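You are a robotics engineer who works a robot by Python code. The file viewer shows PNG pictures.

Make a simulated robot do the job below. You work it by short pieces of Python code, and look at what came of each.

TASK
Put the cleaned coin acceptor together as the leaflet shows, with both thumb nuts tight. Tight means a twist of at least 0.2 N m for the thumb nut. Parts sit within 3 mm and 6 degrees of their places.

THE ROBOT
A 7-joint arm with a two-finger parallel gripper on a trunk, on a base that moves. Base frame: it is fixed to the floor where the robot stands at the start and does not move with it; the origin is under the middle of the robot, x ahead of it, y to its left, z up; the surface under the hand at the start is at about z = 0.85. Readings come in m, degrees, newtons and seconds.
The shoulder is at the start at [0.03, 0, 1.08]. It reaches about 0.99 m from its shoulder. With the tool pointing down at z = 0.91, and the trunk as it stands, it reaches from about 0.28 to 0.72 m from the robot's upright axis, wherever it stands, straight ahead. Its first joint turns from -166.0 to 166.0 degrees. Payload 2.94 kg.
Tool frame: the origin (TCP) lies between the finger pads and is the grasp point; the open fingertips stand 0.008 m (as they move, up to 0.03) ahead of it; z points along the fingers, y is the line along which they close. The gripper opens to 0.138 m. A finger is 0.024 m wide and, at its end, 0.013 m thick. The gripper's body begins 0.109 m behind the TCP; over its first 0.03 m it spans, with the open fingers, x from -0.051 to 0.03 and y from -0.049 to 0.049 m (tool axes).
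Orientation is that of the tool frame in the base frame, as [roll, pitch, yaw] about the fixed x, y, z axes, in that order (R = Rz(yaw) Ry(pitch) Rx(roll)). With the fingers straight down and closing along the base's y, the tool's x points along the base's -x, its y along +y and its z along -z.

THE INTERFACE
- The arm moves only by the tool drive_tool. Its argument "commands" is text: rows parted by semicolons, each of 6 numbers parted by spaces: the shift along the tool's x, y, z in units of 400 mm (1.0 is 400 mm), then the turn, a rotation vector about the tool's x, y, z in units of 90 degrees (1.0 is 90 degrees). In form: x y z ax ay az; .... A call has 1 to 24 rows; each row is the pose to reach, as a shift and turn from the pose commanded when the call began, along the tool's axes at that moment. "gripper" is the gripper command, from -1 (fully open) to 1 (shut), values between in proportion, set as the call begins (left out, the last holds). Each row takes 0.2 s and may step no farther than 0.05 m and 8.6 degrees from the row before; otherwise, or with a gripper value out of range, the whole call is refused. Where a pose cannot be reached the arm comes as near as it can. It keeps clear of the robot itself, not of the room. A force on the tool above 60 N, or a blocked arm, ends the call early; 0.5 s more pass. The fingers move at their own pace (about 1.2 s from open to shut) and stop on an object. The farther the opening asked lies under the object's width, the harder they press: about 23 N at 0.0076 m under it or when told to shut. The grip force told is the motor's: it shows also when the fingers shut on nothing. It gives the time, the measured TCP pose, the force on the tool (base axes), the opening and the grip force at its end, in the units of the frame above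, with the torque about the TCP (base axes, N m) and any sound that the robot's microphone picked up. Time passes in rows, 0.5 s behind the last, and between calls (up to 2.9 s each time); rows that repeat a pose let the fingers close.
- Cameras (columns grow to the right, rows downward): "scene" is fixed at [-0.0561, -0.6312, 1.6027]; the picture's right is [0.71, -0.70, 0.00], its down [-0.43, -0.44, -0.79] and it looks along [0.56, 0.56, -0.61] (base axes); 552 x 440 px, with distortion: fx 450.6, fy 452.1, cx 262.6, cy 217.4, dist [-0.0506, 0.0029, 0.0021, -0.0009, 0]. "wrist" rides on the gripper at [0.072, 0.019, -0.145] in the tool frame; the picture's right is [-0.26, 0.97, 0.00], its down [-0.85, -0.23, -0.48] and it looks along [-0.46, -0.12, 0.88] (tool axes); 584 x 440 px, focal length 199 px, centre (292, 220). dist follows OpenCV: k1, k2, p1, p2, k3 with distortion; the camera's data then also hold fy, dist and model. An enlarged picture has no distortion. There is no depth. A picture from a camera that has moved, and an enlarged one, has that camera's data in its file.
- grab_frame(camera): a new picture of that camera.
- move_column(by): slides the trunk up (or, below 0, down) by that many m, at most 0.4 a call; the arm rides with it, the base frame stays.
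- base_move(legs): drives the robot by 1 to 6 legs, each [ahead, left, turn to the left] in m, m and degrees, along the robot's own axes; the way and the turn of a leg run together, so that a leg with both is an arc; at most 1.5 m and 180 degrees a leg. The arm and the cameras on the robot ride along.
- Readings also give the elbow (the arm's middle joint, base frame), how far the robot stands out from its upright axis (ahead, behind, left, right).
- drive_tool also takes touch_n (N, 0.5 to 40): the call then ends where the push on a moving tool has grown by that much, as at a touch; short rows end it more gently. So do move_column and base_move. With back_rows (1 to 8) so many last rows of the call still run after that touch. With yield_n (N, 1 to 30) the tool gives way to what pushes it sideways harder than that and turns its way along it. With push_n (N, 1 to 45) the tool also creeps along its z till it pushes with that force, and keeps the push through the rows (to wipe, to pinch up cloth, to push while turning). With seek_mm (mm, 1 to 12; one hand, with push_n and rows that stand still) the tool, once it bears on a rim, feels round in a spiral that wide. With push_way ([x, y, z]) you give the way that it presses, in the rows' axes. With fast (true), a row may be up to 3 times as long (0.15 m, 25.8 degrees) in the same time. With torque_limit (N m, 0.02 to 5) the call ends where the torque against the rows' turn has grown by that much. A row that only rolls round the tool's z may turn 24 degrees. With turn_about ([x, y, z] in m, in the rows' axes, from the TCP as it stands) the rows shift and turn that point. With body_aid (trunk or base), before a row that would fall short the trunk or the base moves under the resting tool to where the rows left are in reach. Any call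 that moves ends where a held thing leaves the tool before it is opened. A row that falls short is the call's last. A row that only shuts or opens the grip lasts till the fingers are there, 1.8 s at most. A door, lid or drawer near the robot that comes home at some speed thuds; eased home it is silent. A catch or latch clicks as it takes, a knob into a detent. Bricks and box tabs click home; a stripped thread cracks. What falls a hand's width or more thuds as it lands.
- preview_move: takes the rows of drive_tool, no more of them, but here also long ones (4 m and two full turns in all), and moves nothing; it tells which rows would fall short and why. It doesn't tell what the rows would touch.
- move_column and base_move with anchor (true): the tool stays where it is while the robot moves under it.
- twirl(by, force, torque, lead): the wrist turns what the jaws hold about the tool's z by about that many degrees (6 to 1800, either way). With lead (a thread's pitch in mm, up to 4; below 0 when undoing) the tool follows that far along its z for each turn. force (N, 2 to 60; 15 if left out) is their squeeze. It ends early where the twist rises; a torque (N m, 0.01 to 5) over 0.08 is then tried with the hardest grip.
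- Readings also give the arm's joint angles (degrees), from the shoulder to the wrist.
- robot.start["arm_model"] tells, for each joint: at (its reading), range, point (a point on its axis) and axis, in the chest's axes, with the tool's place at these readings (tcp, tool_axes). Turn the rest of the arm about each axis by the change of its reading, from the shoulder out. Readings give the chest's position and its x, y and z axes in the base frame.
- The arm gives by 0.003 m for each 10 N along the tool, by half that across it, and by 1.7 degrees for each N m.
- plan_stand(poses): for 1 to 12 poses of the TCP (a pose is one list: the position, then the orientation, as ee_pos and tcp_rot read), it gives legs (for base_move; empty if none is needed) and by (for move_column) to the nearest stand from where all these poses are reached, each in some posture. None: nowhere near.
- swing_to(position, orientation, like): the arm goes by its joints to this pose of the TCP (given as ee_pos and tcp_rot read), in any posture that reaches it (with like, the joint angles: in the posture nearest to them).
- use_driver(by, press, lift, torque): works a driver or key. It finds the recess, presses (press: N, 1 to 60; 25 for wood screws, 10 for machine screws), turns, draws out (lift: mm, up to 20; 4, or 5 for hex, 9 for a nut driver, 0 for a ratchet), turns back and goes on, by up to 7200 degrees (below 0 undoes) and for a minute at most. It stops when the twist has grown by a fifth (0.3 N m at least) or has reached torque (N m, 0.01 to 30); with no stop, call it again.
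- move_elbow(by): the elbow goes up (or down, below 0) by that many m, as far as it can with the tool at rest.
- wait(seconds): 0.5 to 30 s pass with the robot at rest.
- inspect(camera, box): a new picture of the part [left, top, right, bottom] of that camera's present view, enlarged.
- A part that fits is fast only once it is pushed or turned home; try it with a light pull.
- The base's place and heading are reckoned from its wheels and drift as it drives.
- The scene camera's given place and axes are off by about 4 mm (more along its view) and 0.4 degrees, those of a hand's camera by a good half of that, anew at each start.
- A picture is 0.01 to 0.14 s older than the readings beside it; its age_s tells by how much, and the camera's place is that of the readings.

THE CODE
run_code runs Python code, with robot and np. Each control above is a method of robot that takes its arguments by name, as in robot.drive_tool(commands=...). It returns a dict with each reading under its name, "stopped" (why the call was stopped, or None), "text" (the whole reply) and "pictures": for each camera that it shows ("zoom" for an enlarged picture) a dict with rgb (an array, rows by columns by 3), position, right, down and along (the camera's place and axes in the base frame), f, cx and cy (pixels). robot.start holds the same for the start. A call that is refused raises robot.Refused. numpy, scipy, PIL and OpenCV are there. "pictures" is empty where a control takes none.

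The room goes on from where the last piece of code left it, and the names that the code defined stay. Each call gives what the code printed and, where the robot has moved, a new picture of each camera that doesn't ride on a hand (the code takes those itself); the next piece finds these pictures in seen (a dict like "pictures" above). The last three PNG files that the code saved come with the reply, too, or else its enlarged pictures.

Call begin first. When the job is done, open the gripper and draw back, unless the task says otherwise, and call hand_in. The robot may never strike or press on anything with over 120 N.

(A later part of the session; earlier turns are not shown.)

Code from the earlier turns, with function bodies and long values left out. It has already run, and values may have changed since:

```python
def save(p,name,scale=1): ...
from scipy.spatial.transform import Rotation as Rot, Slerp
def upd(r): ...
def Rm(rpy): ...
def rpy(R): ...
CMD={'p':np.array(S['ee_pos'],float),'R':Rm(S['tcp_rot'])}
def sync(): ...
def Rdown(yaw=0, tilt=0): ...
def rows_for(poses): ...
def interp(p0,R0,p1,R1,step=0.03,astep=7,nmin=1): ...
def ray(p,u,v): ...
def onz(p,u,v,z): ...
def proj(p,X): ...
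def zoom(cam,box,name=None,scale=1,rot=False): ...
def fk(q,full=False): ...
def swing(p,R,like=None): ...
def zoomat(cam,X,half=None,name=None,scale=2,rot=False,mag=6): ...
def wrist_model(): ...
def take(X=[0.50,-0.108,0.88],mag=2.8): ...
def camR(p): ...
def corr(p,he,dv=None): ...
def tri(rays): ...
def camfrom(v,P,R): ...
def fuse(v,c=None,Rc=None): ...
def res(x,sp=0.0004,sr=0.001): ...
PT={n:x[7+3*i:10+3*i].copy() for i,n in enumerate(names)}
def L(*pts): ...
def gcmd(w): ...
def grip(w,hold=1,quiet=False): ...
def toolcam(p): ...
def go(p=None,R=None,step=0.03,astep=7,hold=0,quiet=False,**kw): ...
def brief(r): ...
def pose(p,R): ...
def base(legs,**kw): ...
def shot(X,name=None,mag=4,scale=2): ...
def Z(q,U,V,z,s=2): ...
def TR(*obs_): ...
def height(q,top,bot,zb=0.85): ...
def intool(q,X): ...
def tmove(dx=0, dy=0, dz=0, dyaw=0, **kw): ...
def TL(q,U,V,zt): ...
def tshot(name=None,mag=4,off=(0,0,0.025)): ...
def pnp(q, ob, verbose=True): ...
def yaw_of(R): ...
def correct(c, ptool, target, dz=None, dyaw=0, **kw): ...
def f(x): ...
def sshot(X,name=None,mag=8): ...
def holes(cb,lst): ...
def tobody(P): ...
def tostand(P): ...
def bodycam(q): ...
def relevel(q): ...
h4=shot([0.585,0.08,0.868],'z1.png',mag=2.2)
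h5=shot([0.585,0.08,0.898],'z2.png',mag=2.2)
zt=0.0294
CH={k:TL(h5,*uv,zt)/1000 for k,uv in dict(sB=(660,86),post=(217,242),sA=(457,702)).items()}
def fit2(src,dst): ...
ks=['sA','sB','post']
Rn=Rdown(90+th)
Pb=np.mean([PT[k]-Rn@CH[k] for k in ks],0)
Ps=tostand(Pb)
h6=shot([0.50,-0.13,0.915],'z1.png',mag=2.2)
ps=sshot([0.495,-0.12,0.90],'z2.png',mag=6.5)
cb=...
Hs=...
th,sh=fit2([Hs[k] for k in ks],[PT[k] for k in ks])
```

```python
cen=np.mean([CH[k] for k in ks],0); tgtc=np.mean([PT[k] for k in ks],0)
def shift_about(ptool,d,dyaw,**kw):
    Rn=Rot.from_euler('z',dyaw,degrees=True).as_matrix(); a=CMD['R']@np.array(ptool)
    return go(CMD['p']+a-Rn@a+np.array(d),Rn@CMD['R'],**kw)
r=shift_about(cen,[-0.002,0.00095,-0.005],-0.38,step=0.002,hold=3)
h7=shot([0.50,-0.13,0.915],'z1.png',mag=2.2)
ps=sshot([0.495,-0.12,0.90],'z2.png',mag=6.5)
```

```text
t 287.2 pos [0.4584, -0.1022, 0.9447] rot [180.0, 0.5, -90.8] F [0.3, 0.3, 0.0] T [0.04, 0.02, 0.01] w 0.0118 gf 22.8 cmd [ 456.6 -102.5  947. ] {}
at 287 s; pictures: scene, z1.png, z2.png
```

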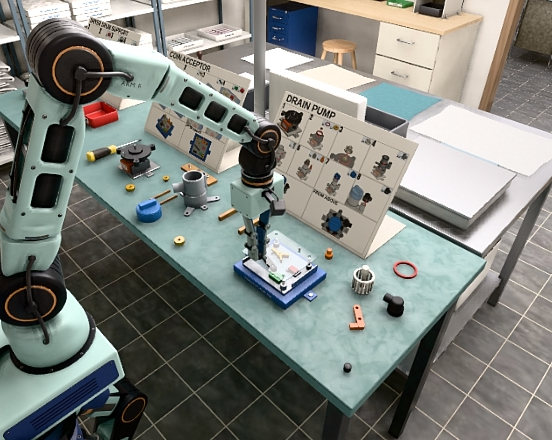

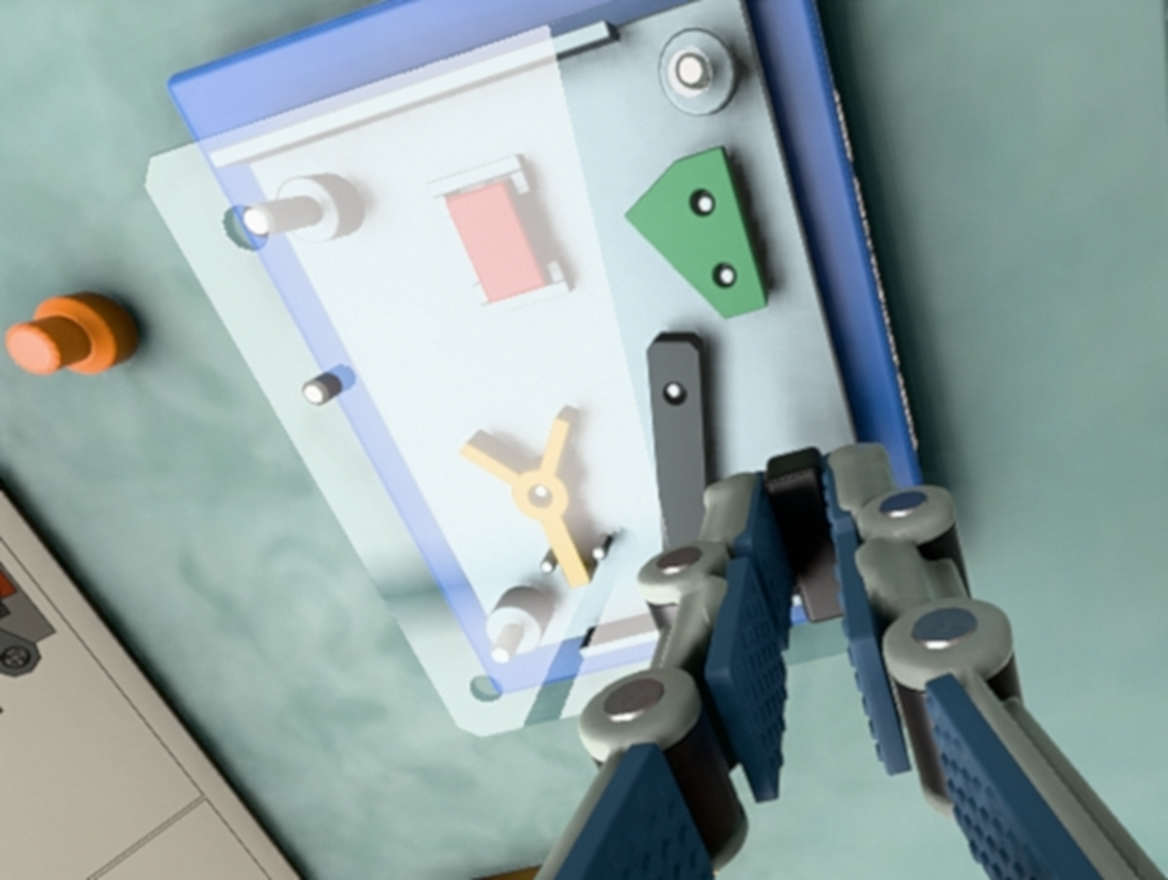

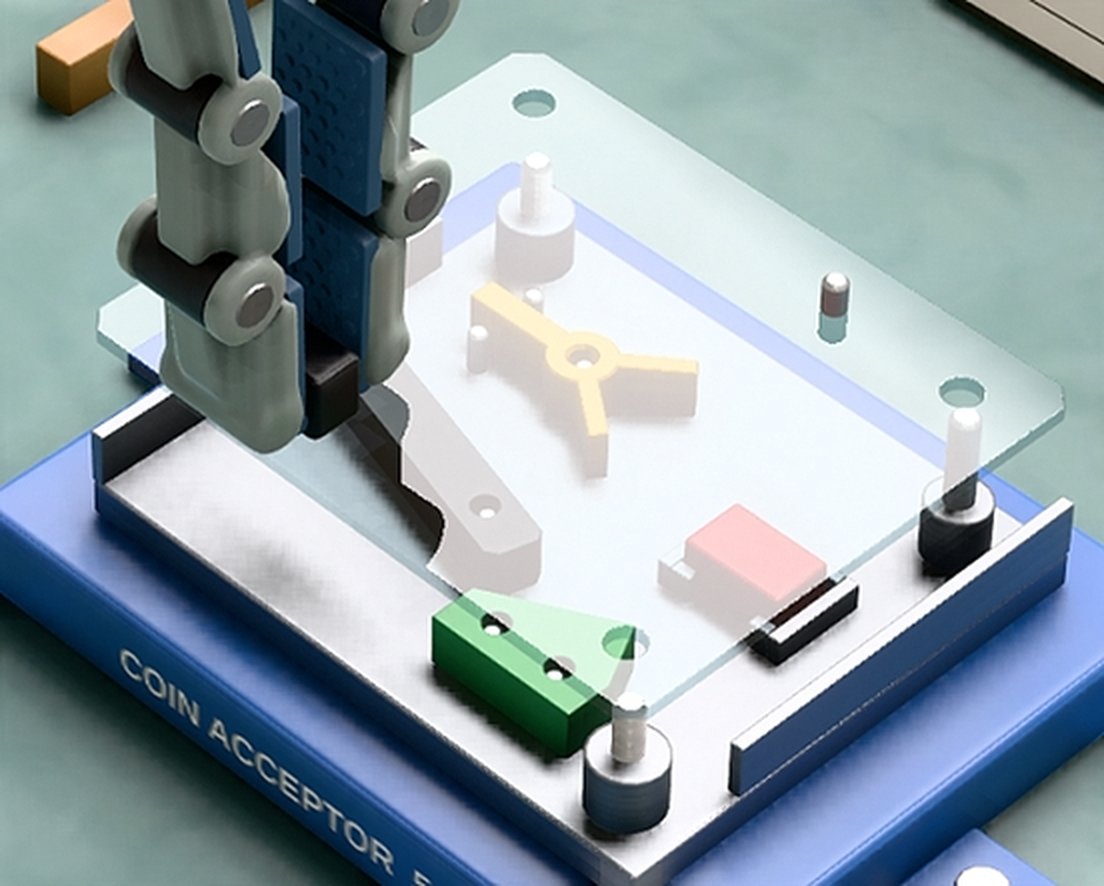

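```python
cb=pnp(h7,dict(sB=(690,69),post=(256,220),sA=(499,655),g2=(706,202),g1=(727,275),r2=(673,390),piv=(540,491),st1=(547,567),st2=(599,553)))
Hs={k:TR((cb,*a),(ps,*b))[0]/1000 for k,a,b in [('sB',(690,73),(626,641)),('post',(246,227),(962,392)),('sA',(487,688),(534,103))]}
for k in ks: print(k,((Hs[k]-PT[k])*1000).round(2),((cb['P']+cb['Rt']@CH[k]-PT[k])*1000).round(2),Hs[k][2])
th,sh=fit2([(Hs[k]+cb['P']+cb['Rt']@CH[k])/2 for k in ks],[PT[k] for k in ks]); print(th,sh)
if np.linalg.norm(sh)<0.0012 and abs(th)<0.5:
    z0=CMD['p'][2]
    shift_about(cen,[sh[0],sh[1],0],th,hold=2)
    r=go(CMD['p']+[0,0,-0.007],step=0.0008,touch_n=2.5,hold=2)
    print('went down',z0-CMD['p'][2])
    h8=shot([0.50,-0.13,0.91],'z1.png',mag=2.2)
    ps=sshot([0.495,-0.12,0.90],'z2.png',mag=6.5)
```

```text
pnp shift mm/mrad [-5.010e+00  1.225e+01 -5.500e-01  1.000e-02  2.400e-01  8.520e+00] px rms 0.6 worst g2 1.5
sA [-1.2   0.27 14.32] [-0.9   0.32 14.26] 0.9163
sB [-0.8   1.07 13.7 ] [-0.96  1.26 13.83] 0.9155
post [-0.65  0.95  5.49] [-1.    1.12  6.19] 0.9148999999999999
0.07025457837885611 [ 0.00092022 -0.0008307 ]
at 287 s; pictures: none, as the robot has not moved
```

```python
shift_about(cen,[0.0008,-0.00075,-0.001],0.05,hold=3)
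h7=shot([0.50,-0.13,0.915],'z1.png',mag=2.2)
ps=sshot([0.495,-0.12,0.90],'z2.png',mag=6.5)
```

```text
t 288.1 pos [0.4577, -0.1038, 0.9454] rot [180.0, 0.5, -90.8] F [-0.2, 0.5, -0.7] T [0.0, 0.01, -0.01] w 0.0118 gf 22.9 cmd [ 457.4 -103.3  946. ] {}
at 288 s; pictures: scene, z1.png, z2.png
```

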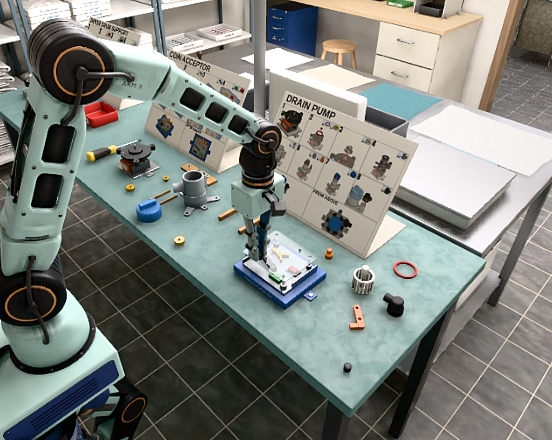

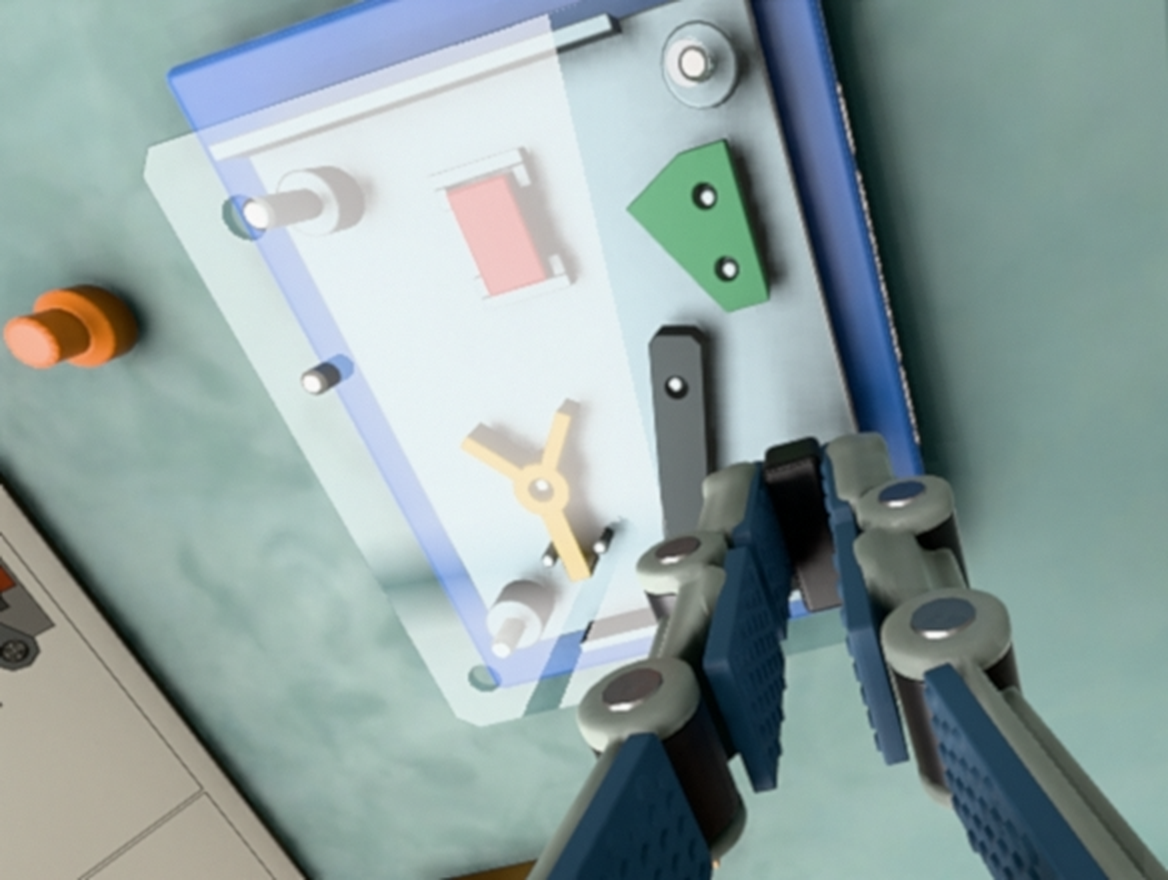

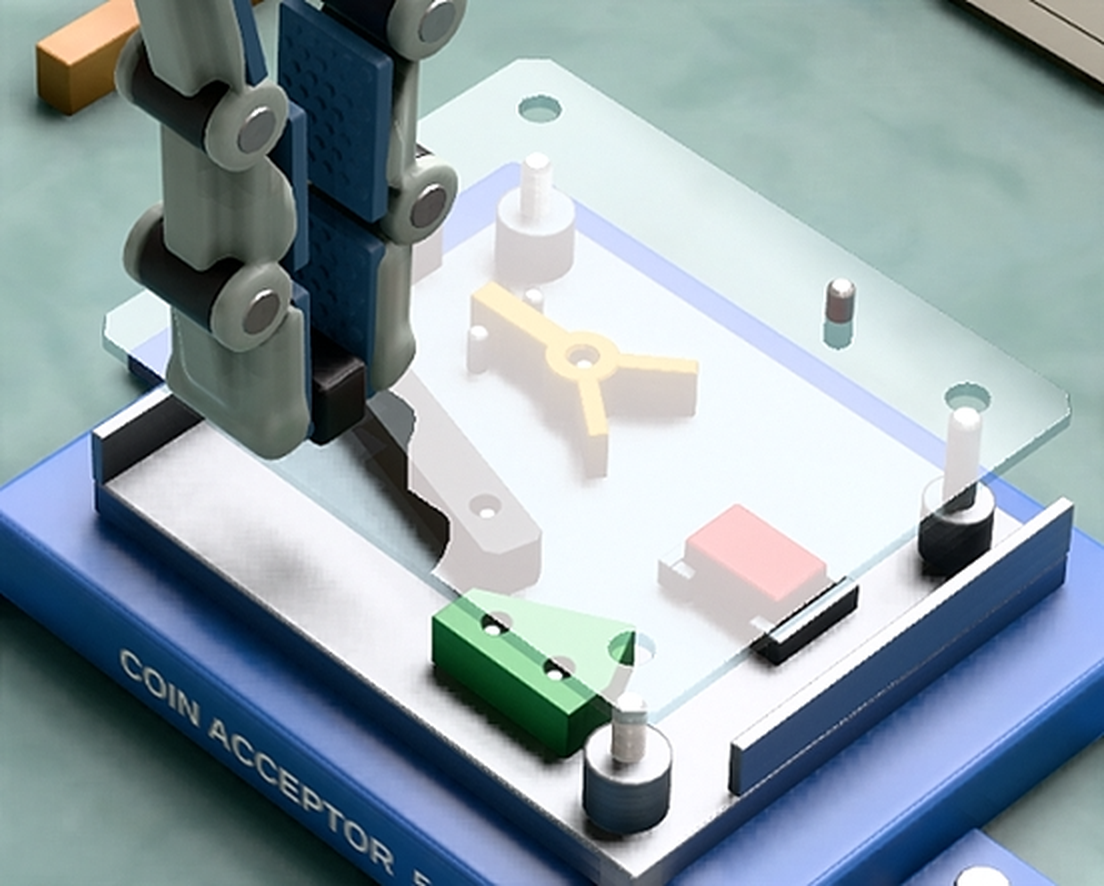

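```python
cb=pnp(h7,dict(sB=(692,62),post=(256,214),sA=(500,650),g2=(708,196),g1=(730,269),r2=(675,384),piv=(541,485),st1=(548,561),st2=(600,547)))
Hs={k:TR((cb,*a),(ps,*b))[0]/1000 for k,a,b in [('sB',(689,63),(631,648)),('post',(244,217),(968,398)),('sA',(484,678),(540,108))]}
for k in ks: print(k,((Hs[k]-PT[k])*1000).round(2),((cb['P']+cb['Rt']@CH[k]-PT[k])*1000).round(2),Hs[k][2])
th,sh=fit2([(Hs[k]+cb['P']+cb['Rt']@CH[k])/2 for k in ks],[PT[k] for k in ks]); print(th,sh)
if np.linalg.norm(sh)<0.0006 and abs(th)<0.3:
    z0=CMD['p'][2]
    r=go(CMD['p']+[sh[0],sh[1],-0.024],step=0.001,touch_n=2.5)
    print('went down',z0-CMD['p'][2])
    h8=shot([0.50,-0.13,0.90],'z1.png',mag=2.2)
    ps=sshot([0.495,-0.12,0.90],'z2.png',mag=6.5)
```

```text
pnp shift mm/mrad [-4.39 12.76 -1.03  0.06  0.21  8.02] px rms 0.51 worst r2 1.0
sA [-0.3  -0.63 13.12] [-0.18 -0.53 12.95] 0.9151
sB [-0.2   0.37 12.2 ] [-0.28  0.45 12.53] 0.914
post [0.15 0.05 4.19] [-0.32  0.27  4.87] 0.9136
0.14093044028092505 [1.90099941e-04 3.68810625e-06]
STOPPED: stopped in row 13: the force on the tool changed by as much as was asked; the commanded pose now lies on the row's line, as far along as the tool got
t 291.3 pos [0.4589, -0.1037, 0.9337] rot [180.0, 0.5, -90.8] F [0.5, -1.0, -0.5] T [0.01, 0.05, -0.02] w 0.0118 gf 23.2 cmd [ 457.5 -103.3  933.7] {}
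went down 0.01231141010736525
at 291 s; pictures: scene, z1.png, z2.png
```

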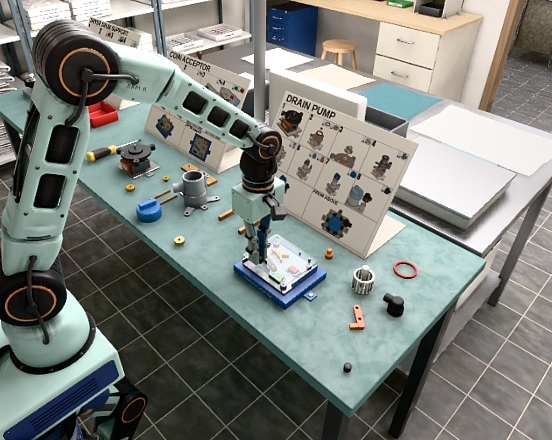

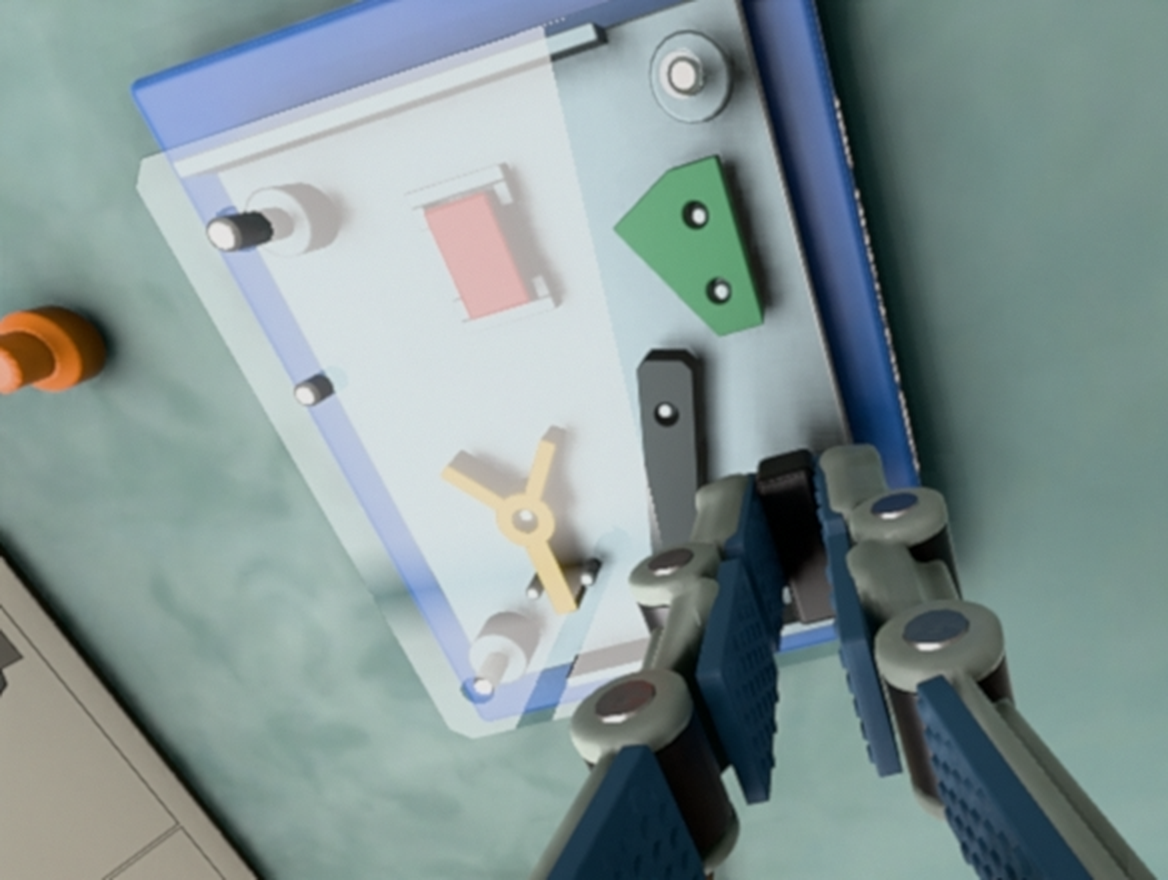

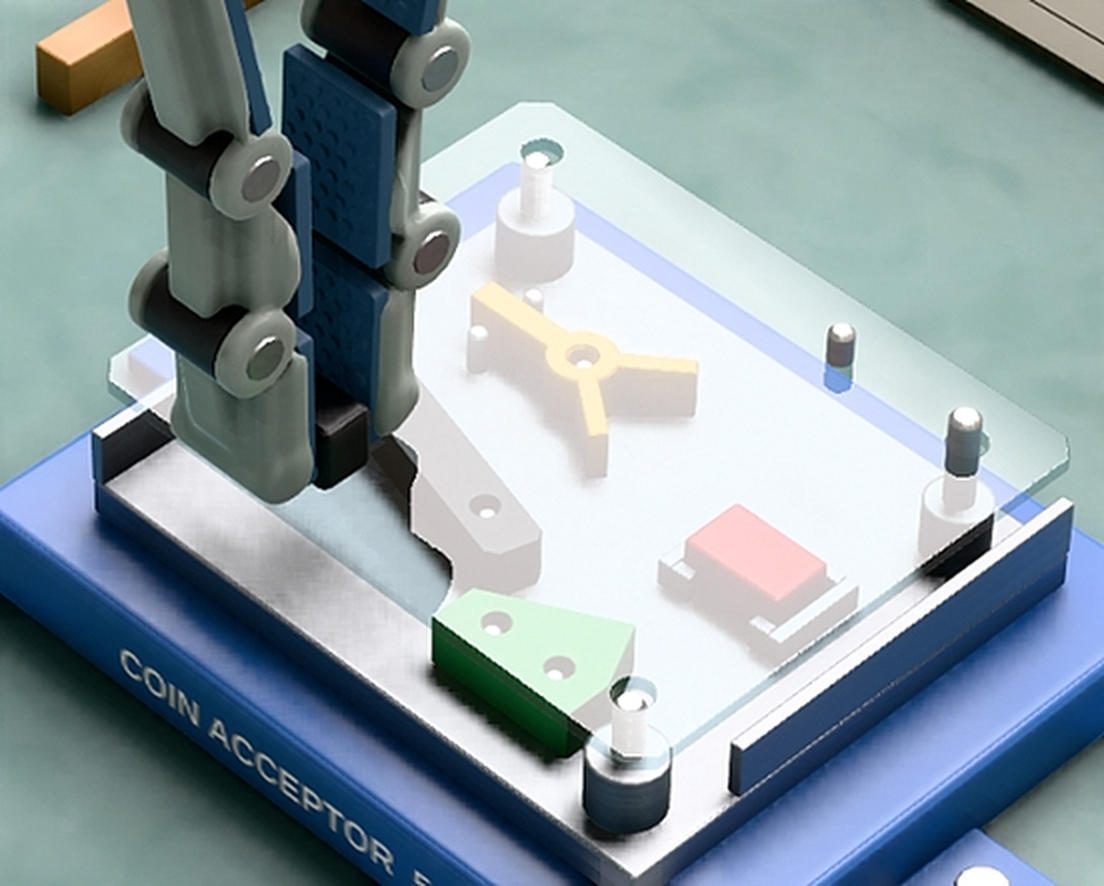

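```python
cb=pnp(h8,dict(sB=(682,74),post=(222,235),sA=(483,687),g2=(698,214),g1=(722,290),r2=(665,410),piv=(526,516),st1=(533,593),st2=(587,579)))
Hs={k:TR((cb,*a),(ps,*b))[0]/1000 for k,a,b in [('sB',(682,73),(633,691)),('sA',(478,690),(542,152))]}
for k in ks: print(k,((Hs.get(k,PT[k])-PT[k])*1000).round(2),((cb['P']+cb['Rt']@CH[k]-PT[k])*1000).round(2))
print('pin',TR((cb,305,396),(ps,843,329)))
za=shot(tostand(PT['sA']),'z1.png',mag=8); zb=shot(tostand(PT['sB']),'z2.png',mag=8)
pa=sshot(PT['sA'],'z3.png',mag=16)
```

```text
pnp shift mm/mrad [-4.52 12.12 -0.13 -0.29  0.23  6.25] px rms 0.66 worst piv 1.6
sA [ 0.3  -0.83  2.42] [ 0.36 -1.07  2.65]
sB [ 0.   -0.23  2.6 ] [0.11 0.03 2.26]
post [0. 0. 0.] [ 0.06 -0.27 -5.39]
pin (array([ 539.8, -142.5,  909.8]), array([0.16, 0.16]))
at 291 s; pictures: z1.png, z2.png, z3.png
```

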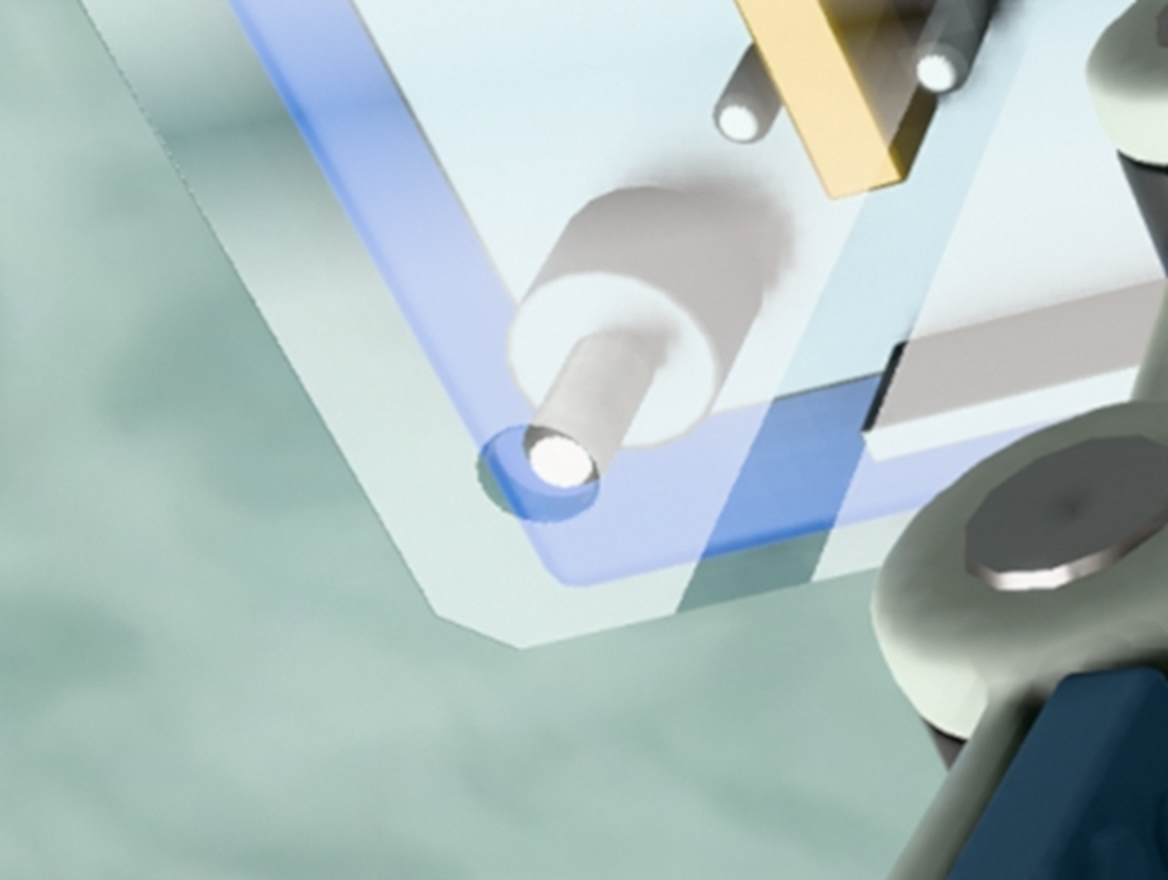

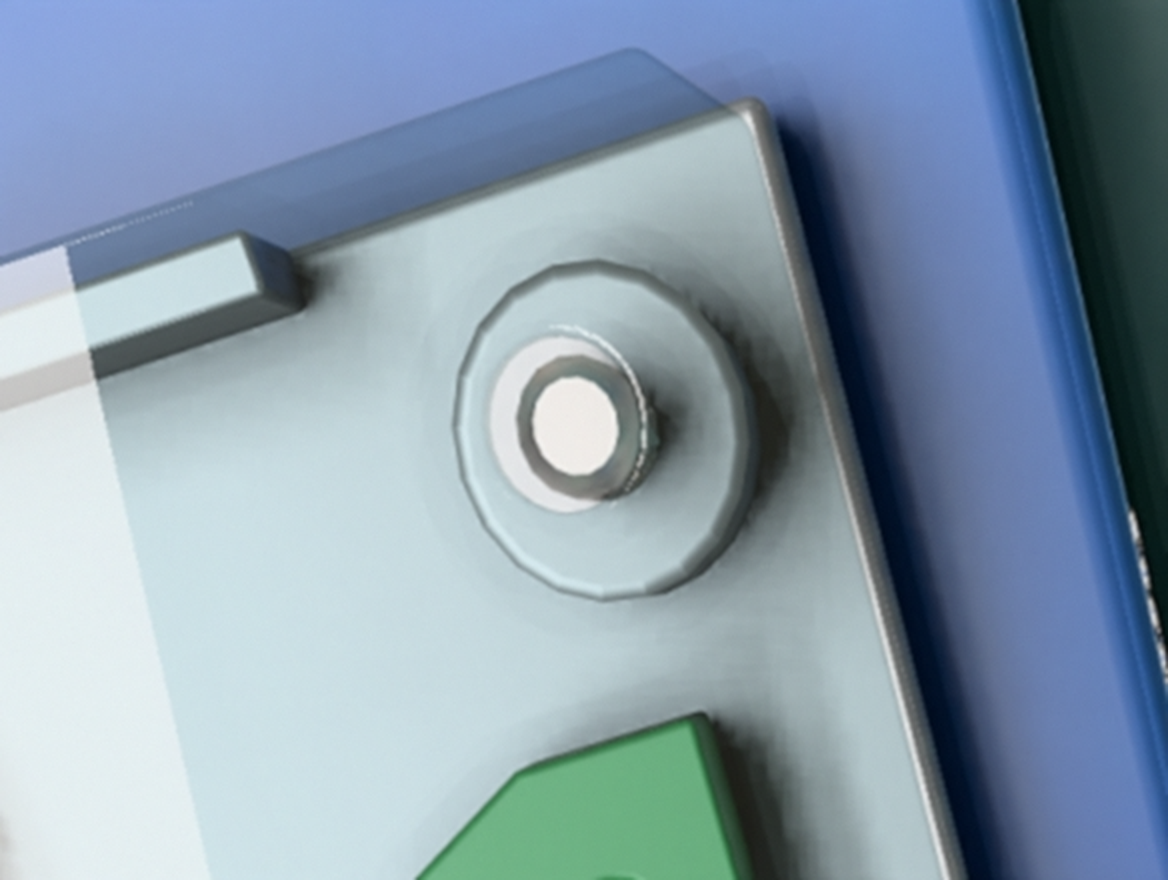

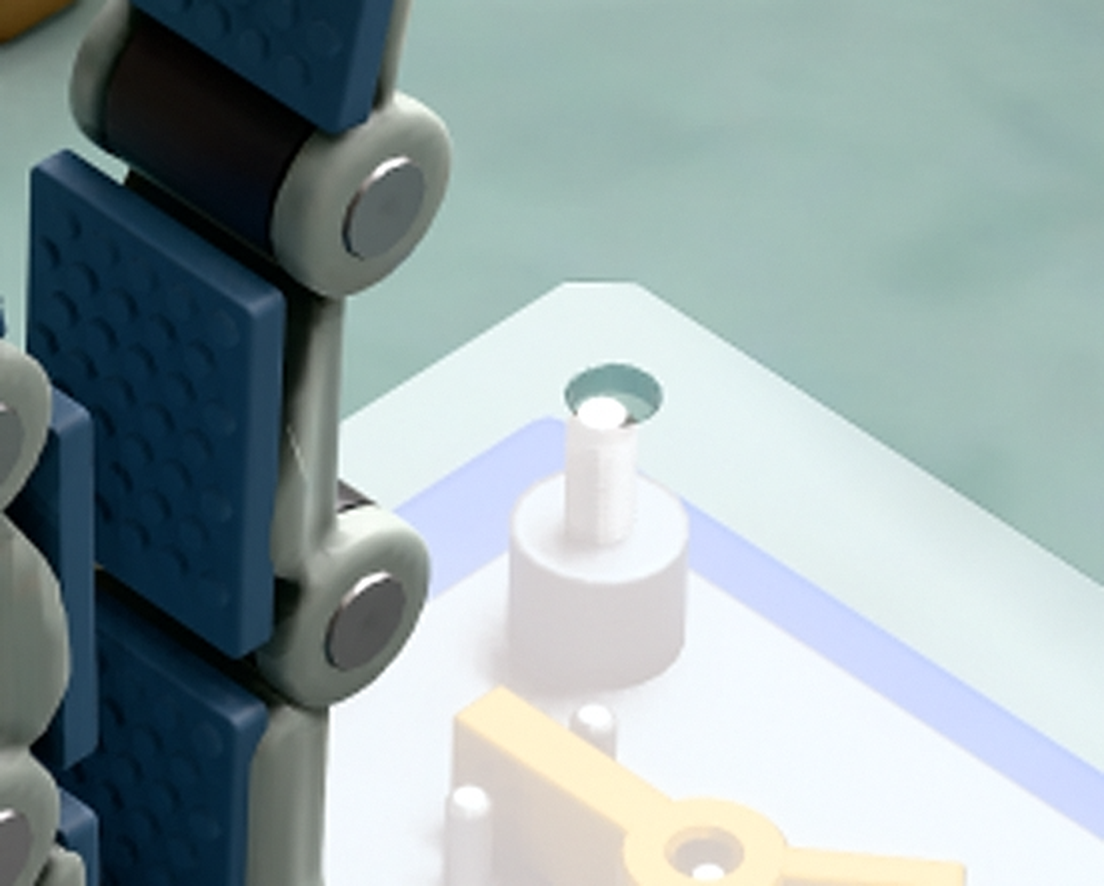

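```python
go(CMD['p']+[-0.0003,0.00055,0.0003],hold=2)
z0=CMD['p'][2]
r=go(CMD['p']+[0,0,-0.015],step=0.0008,touch_n=3)
print('went down',z0-CMD['p'][2])
h9=shot([0.50,-0.13,0.895],'z1.png',mag=2.2)
ps=sshot([0.495,-0.12,0.90],'z2.png',mag=6.5)
```

```text
t 292.0 pos [0.4589, -0.1037, 0.9337] rot [180.0, 0.5, -90.7] F [-0.8, -0.2, -0.4] T [-0.02, 0.01, -0.02] w 0.0118 gf 23.0 cmd [ 457.2 -102.8  934. ] {}
STOPPED: stopped in row 17: the force on the tool changed by as much as was asked; the commanded pose now lies on the row's line, as far along as the tool got
t 295.9 pos [0.4594, -0.1031, 0.9236] rot [-179.9, 0.4, -90.7] F [0.8, 0.3, 0.9] T [-0.06, -0.06, 0.0] w 0.0118 gf 23.3 cmd [ 457.2 -102.8  923.6] {}
went down 0.010388589892634692
at 296 s; pictures: scene, z1.png, z2.png
```

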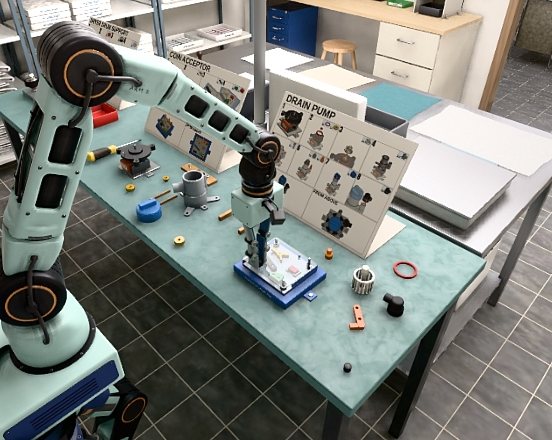

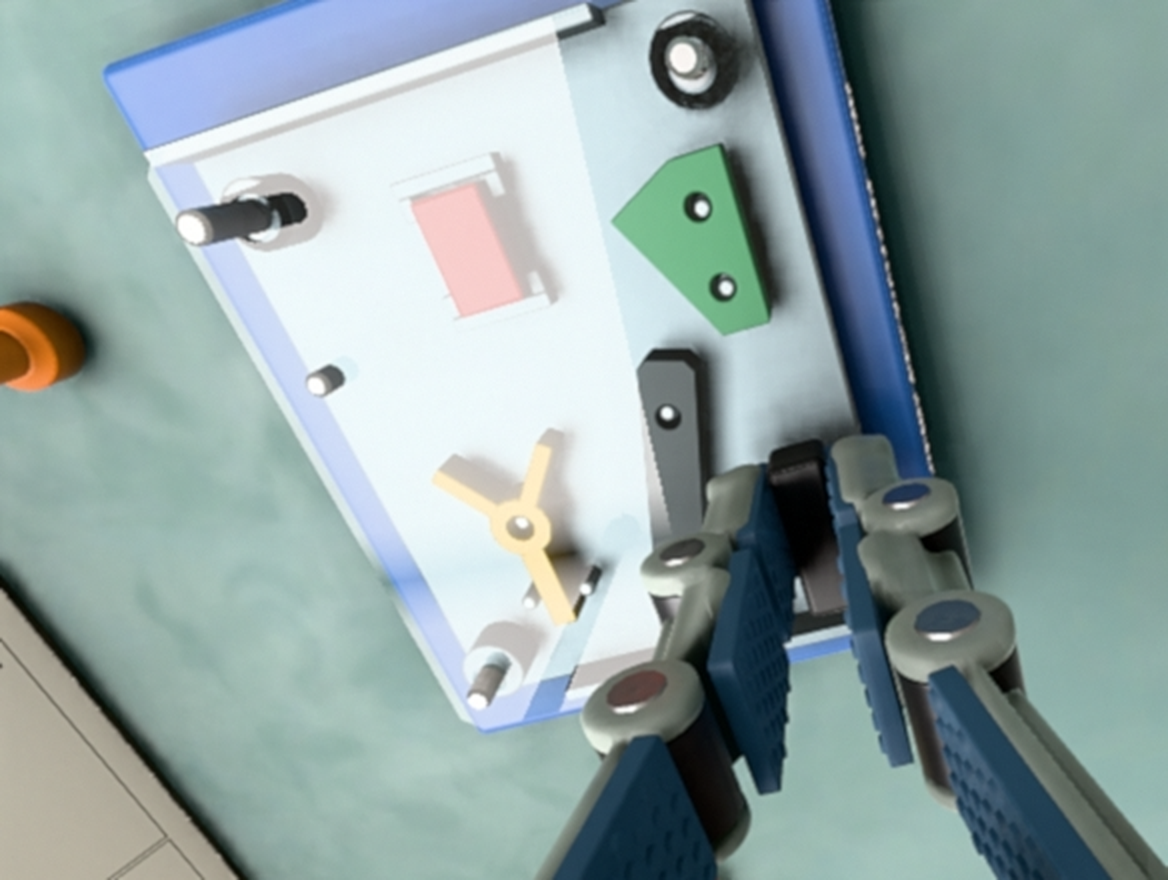

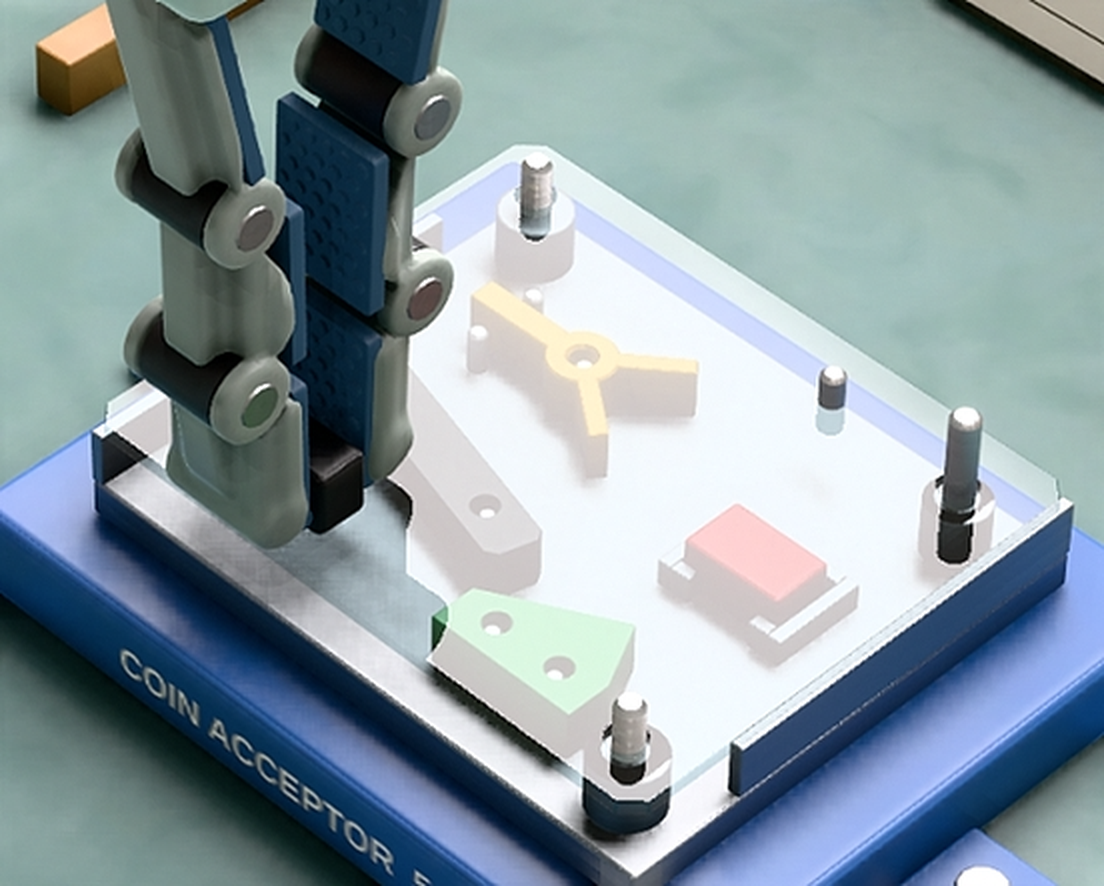

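```python
grip(0.022,hold=2)
go(CMD['p']+[0,0,0.03],step=0.005,hold=2)
h10=shot([0.50,-0.13,0.895],'z1.png',mag=2.5)
ps=sshot([0.495,-0.12,0.90],'z2.png',mag=6.5)
go([0.45,-0.05,1.0],Rdown(45),quiet=True,gripper=gcmd(0.045))
r=go([0.41,0.125,0.94],Rdown(0),step=0.02,hold=3)
n1=shot([0.412,0.125,0.86],'z3.png',mag=5)
```

```text
t 296.7 pos [0.4594, -0.1031, 0.9236] rot [-179.9, 0.4, -90.7] F [0.9, 0.3, 0.1] T [-0.01, 0.01, 0.01] w 0.0223 gf 0.0 cmd [ 457.2 -102.8  923.6] {}
t 298.6 pos [0.4585, -0.1035, 0.9542] rot [-179.9, 0.4, -90.7] F [-0.2, 1.0, -1.0] T [0.01, 0.01, 0.03] w 0.0221 gf 0.0 cmd [ 457.2 -102.8  953.6] {}
t 303.3 pos [0.412, 0.1229, 0.9404] rot [180.0, 0.1, -179.7] F [0.4, -1.0, 0.8] T [-0.04, -0.03, 0.0] w 0.0452 gf 0.0 cmd [410. 125. 940.] {}
at 303 s; pictures: scene, z1.png, z2.png, z3.png
```

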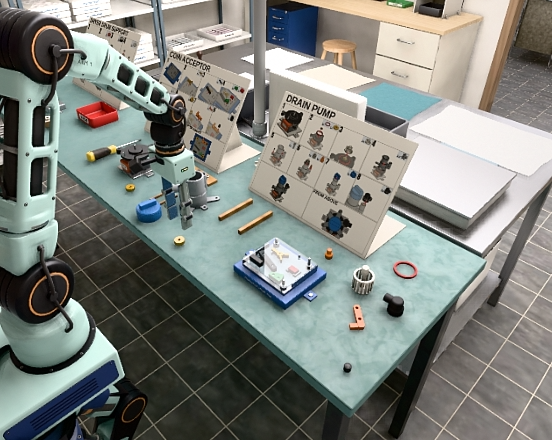

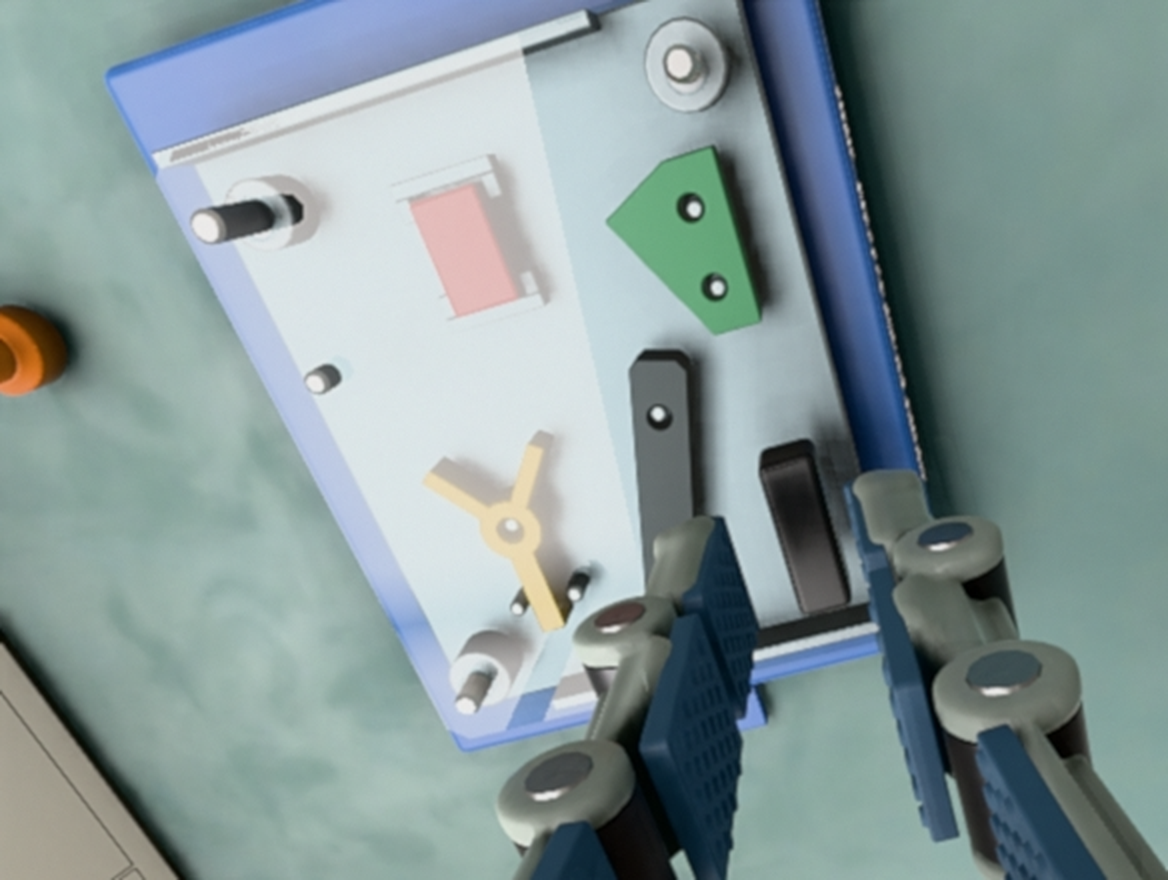

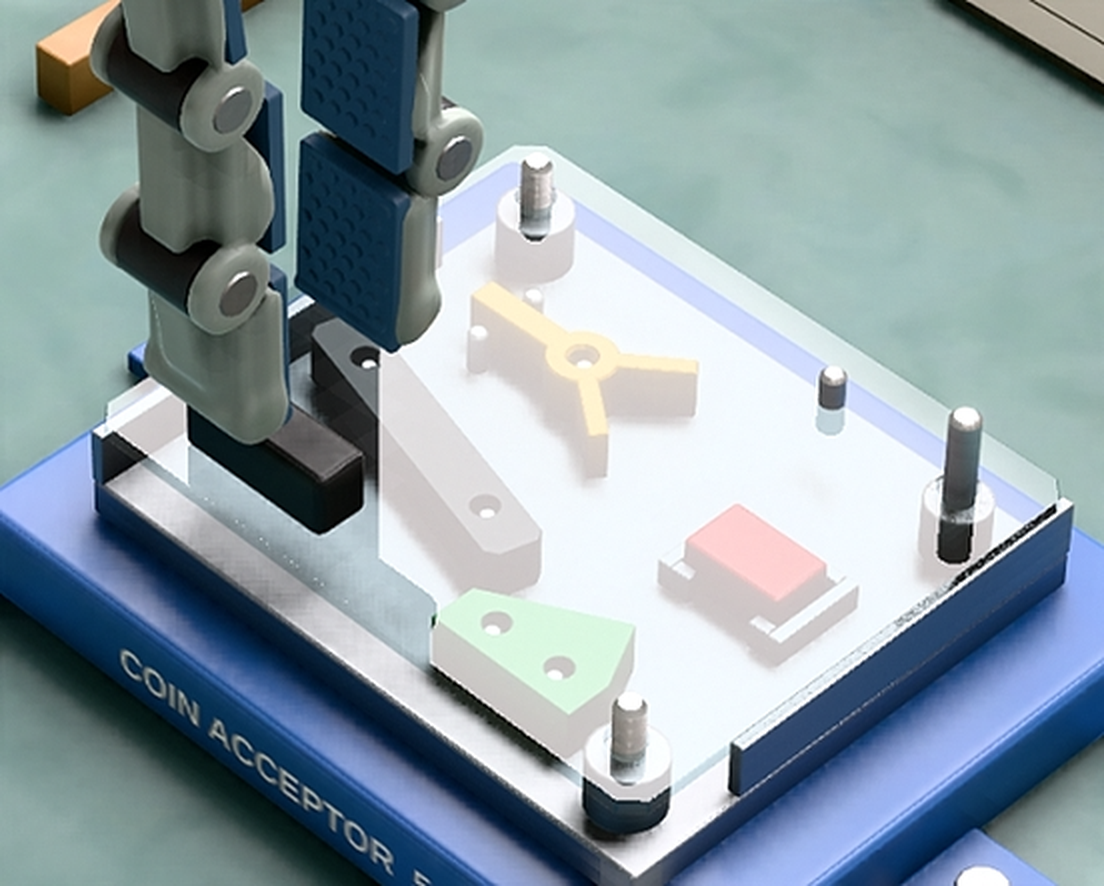

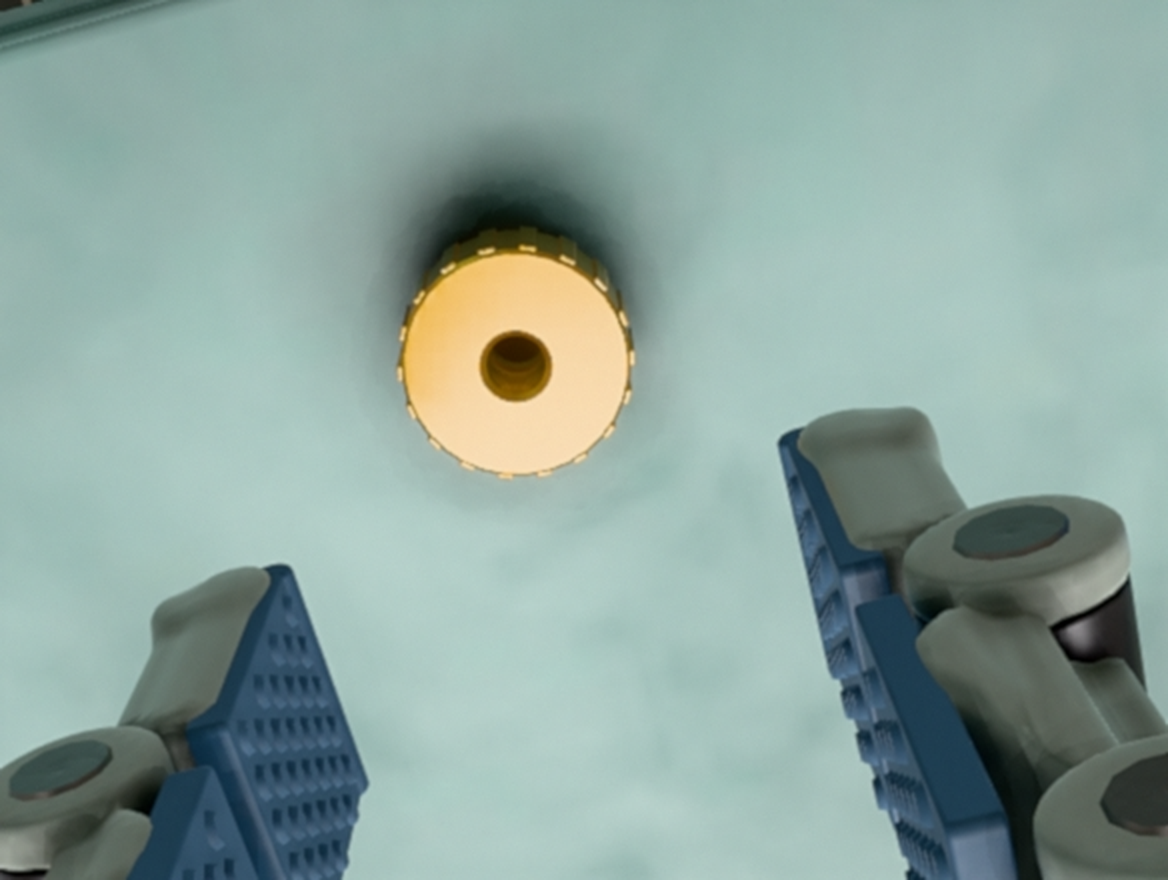

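```python
cb=pnp(h10,dict(sB=(678,63),post=(207,226),sA=(467,705),g2=(695,207),g1=(718,287),r2=(658,413),piv=(512,525),st1=(518,608),st2=(574,593)))
print('pin',TR((cb,316,382),(ps,833,372)),'handle',TR((cb,760,469),(ps,364,452)),TR((cb,811,453),(ps,319,478)))
TB={'P0':h10['P'].copy(),'P1':cb['P'].copy(),'R':Rot.from_euler('z',0.0072).as_matrix()}
pn=sshot([0.405,0.135,0.86],'z1.png',mag=16)
nb=bodycam(n1)
```

```text
pnp shift mm/mrad [-4.69 12.12 -0.45 -0.09  0.11  7.2 ] px rms 0.72 worst g2 1.7
pin (array([ 538.6, -142. ,  900.2]), array([0., 0.])) handle (array([ 459.1, -104.2,  907. ]), array([0.27, 0.27])) (array([ 448.3, -104.7,  908.2]), array([0.05, 0.05]))
at 303 s; pictures: z1.png
```

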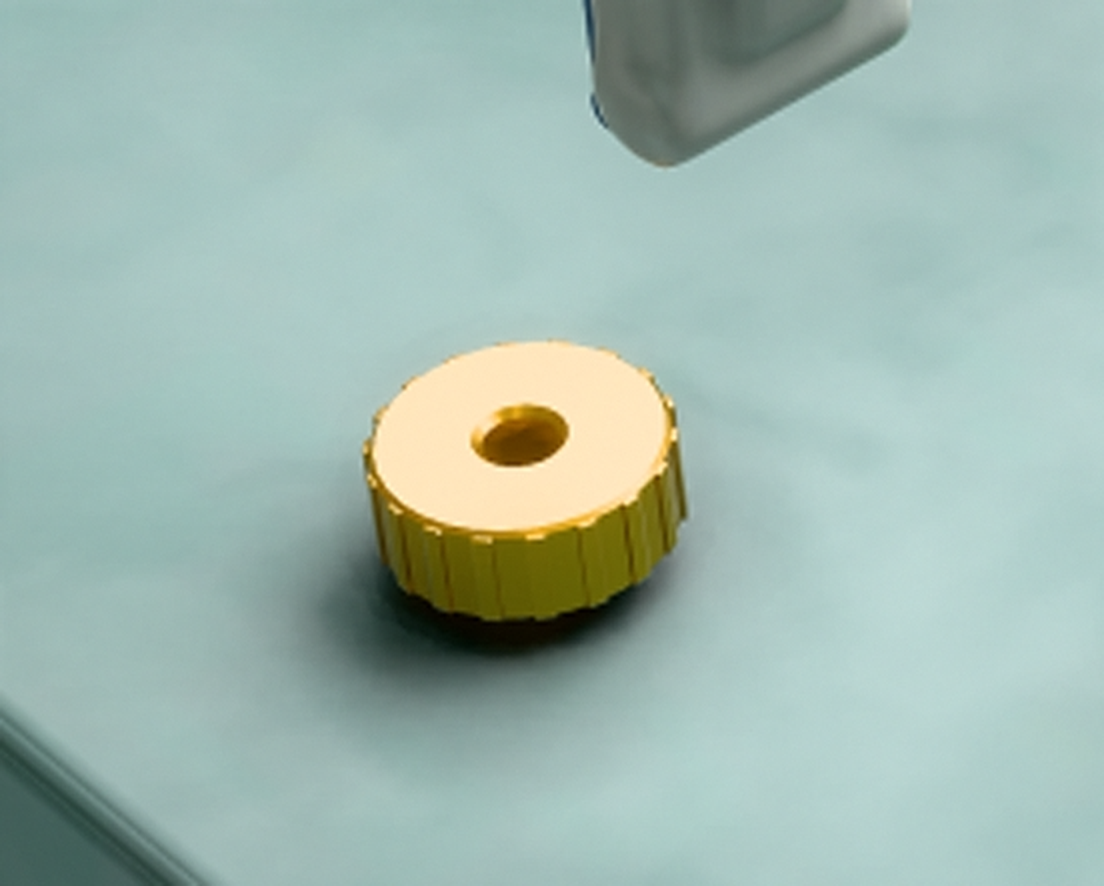

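```python
X,e=TR((nb,516,366),(pn,520,435)); print(X,e)
print('head',height(pn,(536,537),(540,620),X[2]/1000-0.010))
zt_=X[2]/1000
print('dia',np.linalg.norm(Z(n1,398,370,zt_)-Z(n1,635,357,zt_)),'hole',np.linalg.norm(Z(n1,481,368,zt_)-Z(n1,552,365,zt_)), Z(n1,516,366,zt_))
print(Z(pn,510,648,0.85),Z(pn,540,620,zt_-0.01))
```

```text
[394.  132.5 863.6] [0.12 0.12]
head (np.float64(9.3), array([ 0.6, -0.3]))
dia 0.026717537569963277 hole 0.008003845637945036 [0.40055206 0.12072932 0.8636    ]
[0.38492373 0.12411275 0.85      ] [0.38679759 0.12166649 0.8536    ]
at 303 s; pictures: none, as the robot has not moved
```

```python
c=Z(n1,516,366,0.864)
grip(0.04,quiet=True)
r=go([c[0],c[1],0.905],step=0.008,hold=3)
n2=tshot('z1.png',mag=5,off=(0,0,0.035))
```

```text
t 305.6 pos [0.4008, 0.1192, 0.906] rot [180.0, 0.1, -179.7] F [1.1, -1.3, 0.2] T [-0.06, 0.01, -0.03] w 0.0397 gf 0.1 cmd [400.4 120.8 905. ] {}
at 306 s; pictures: scene, z1.png
```

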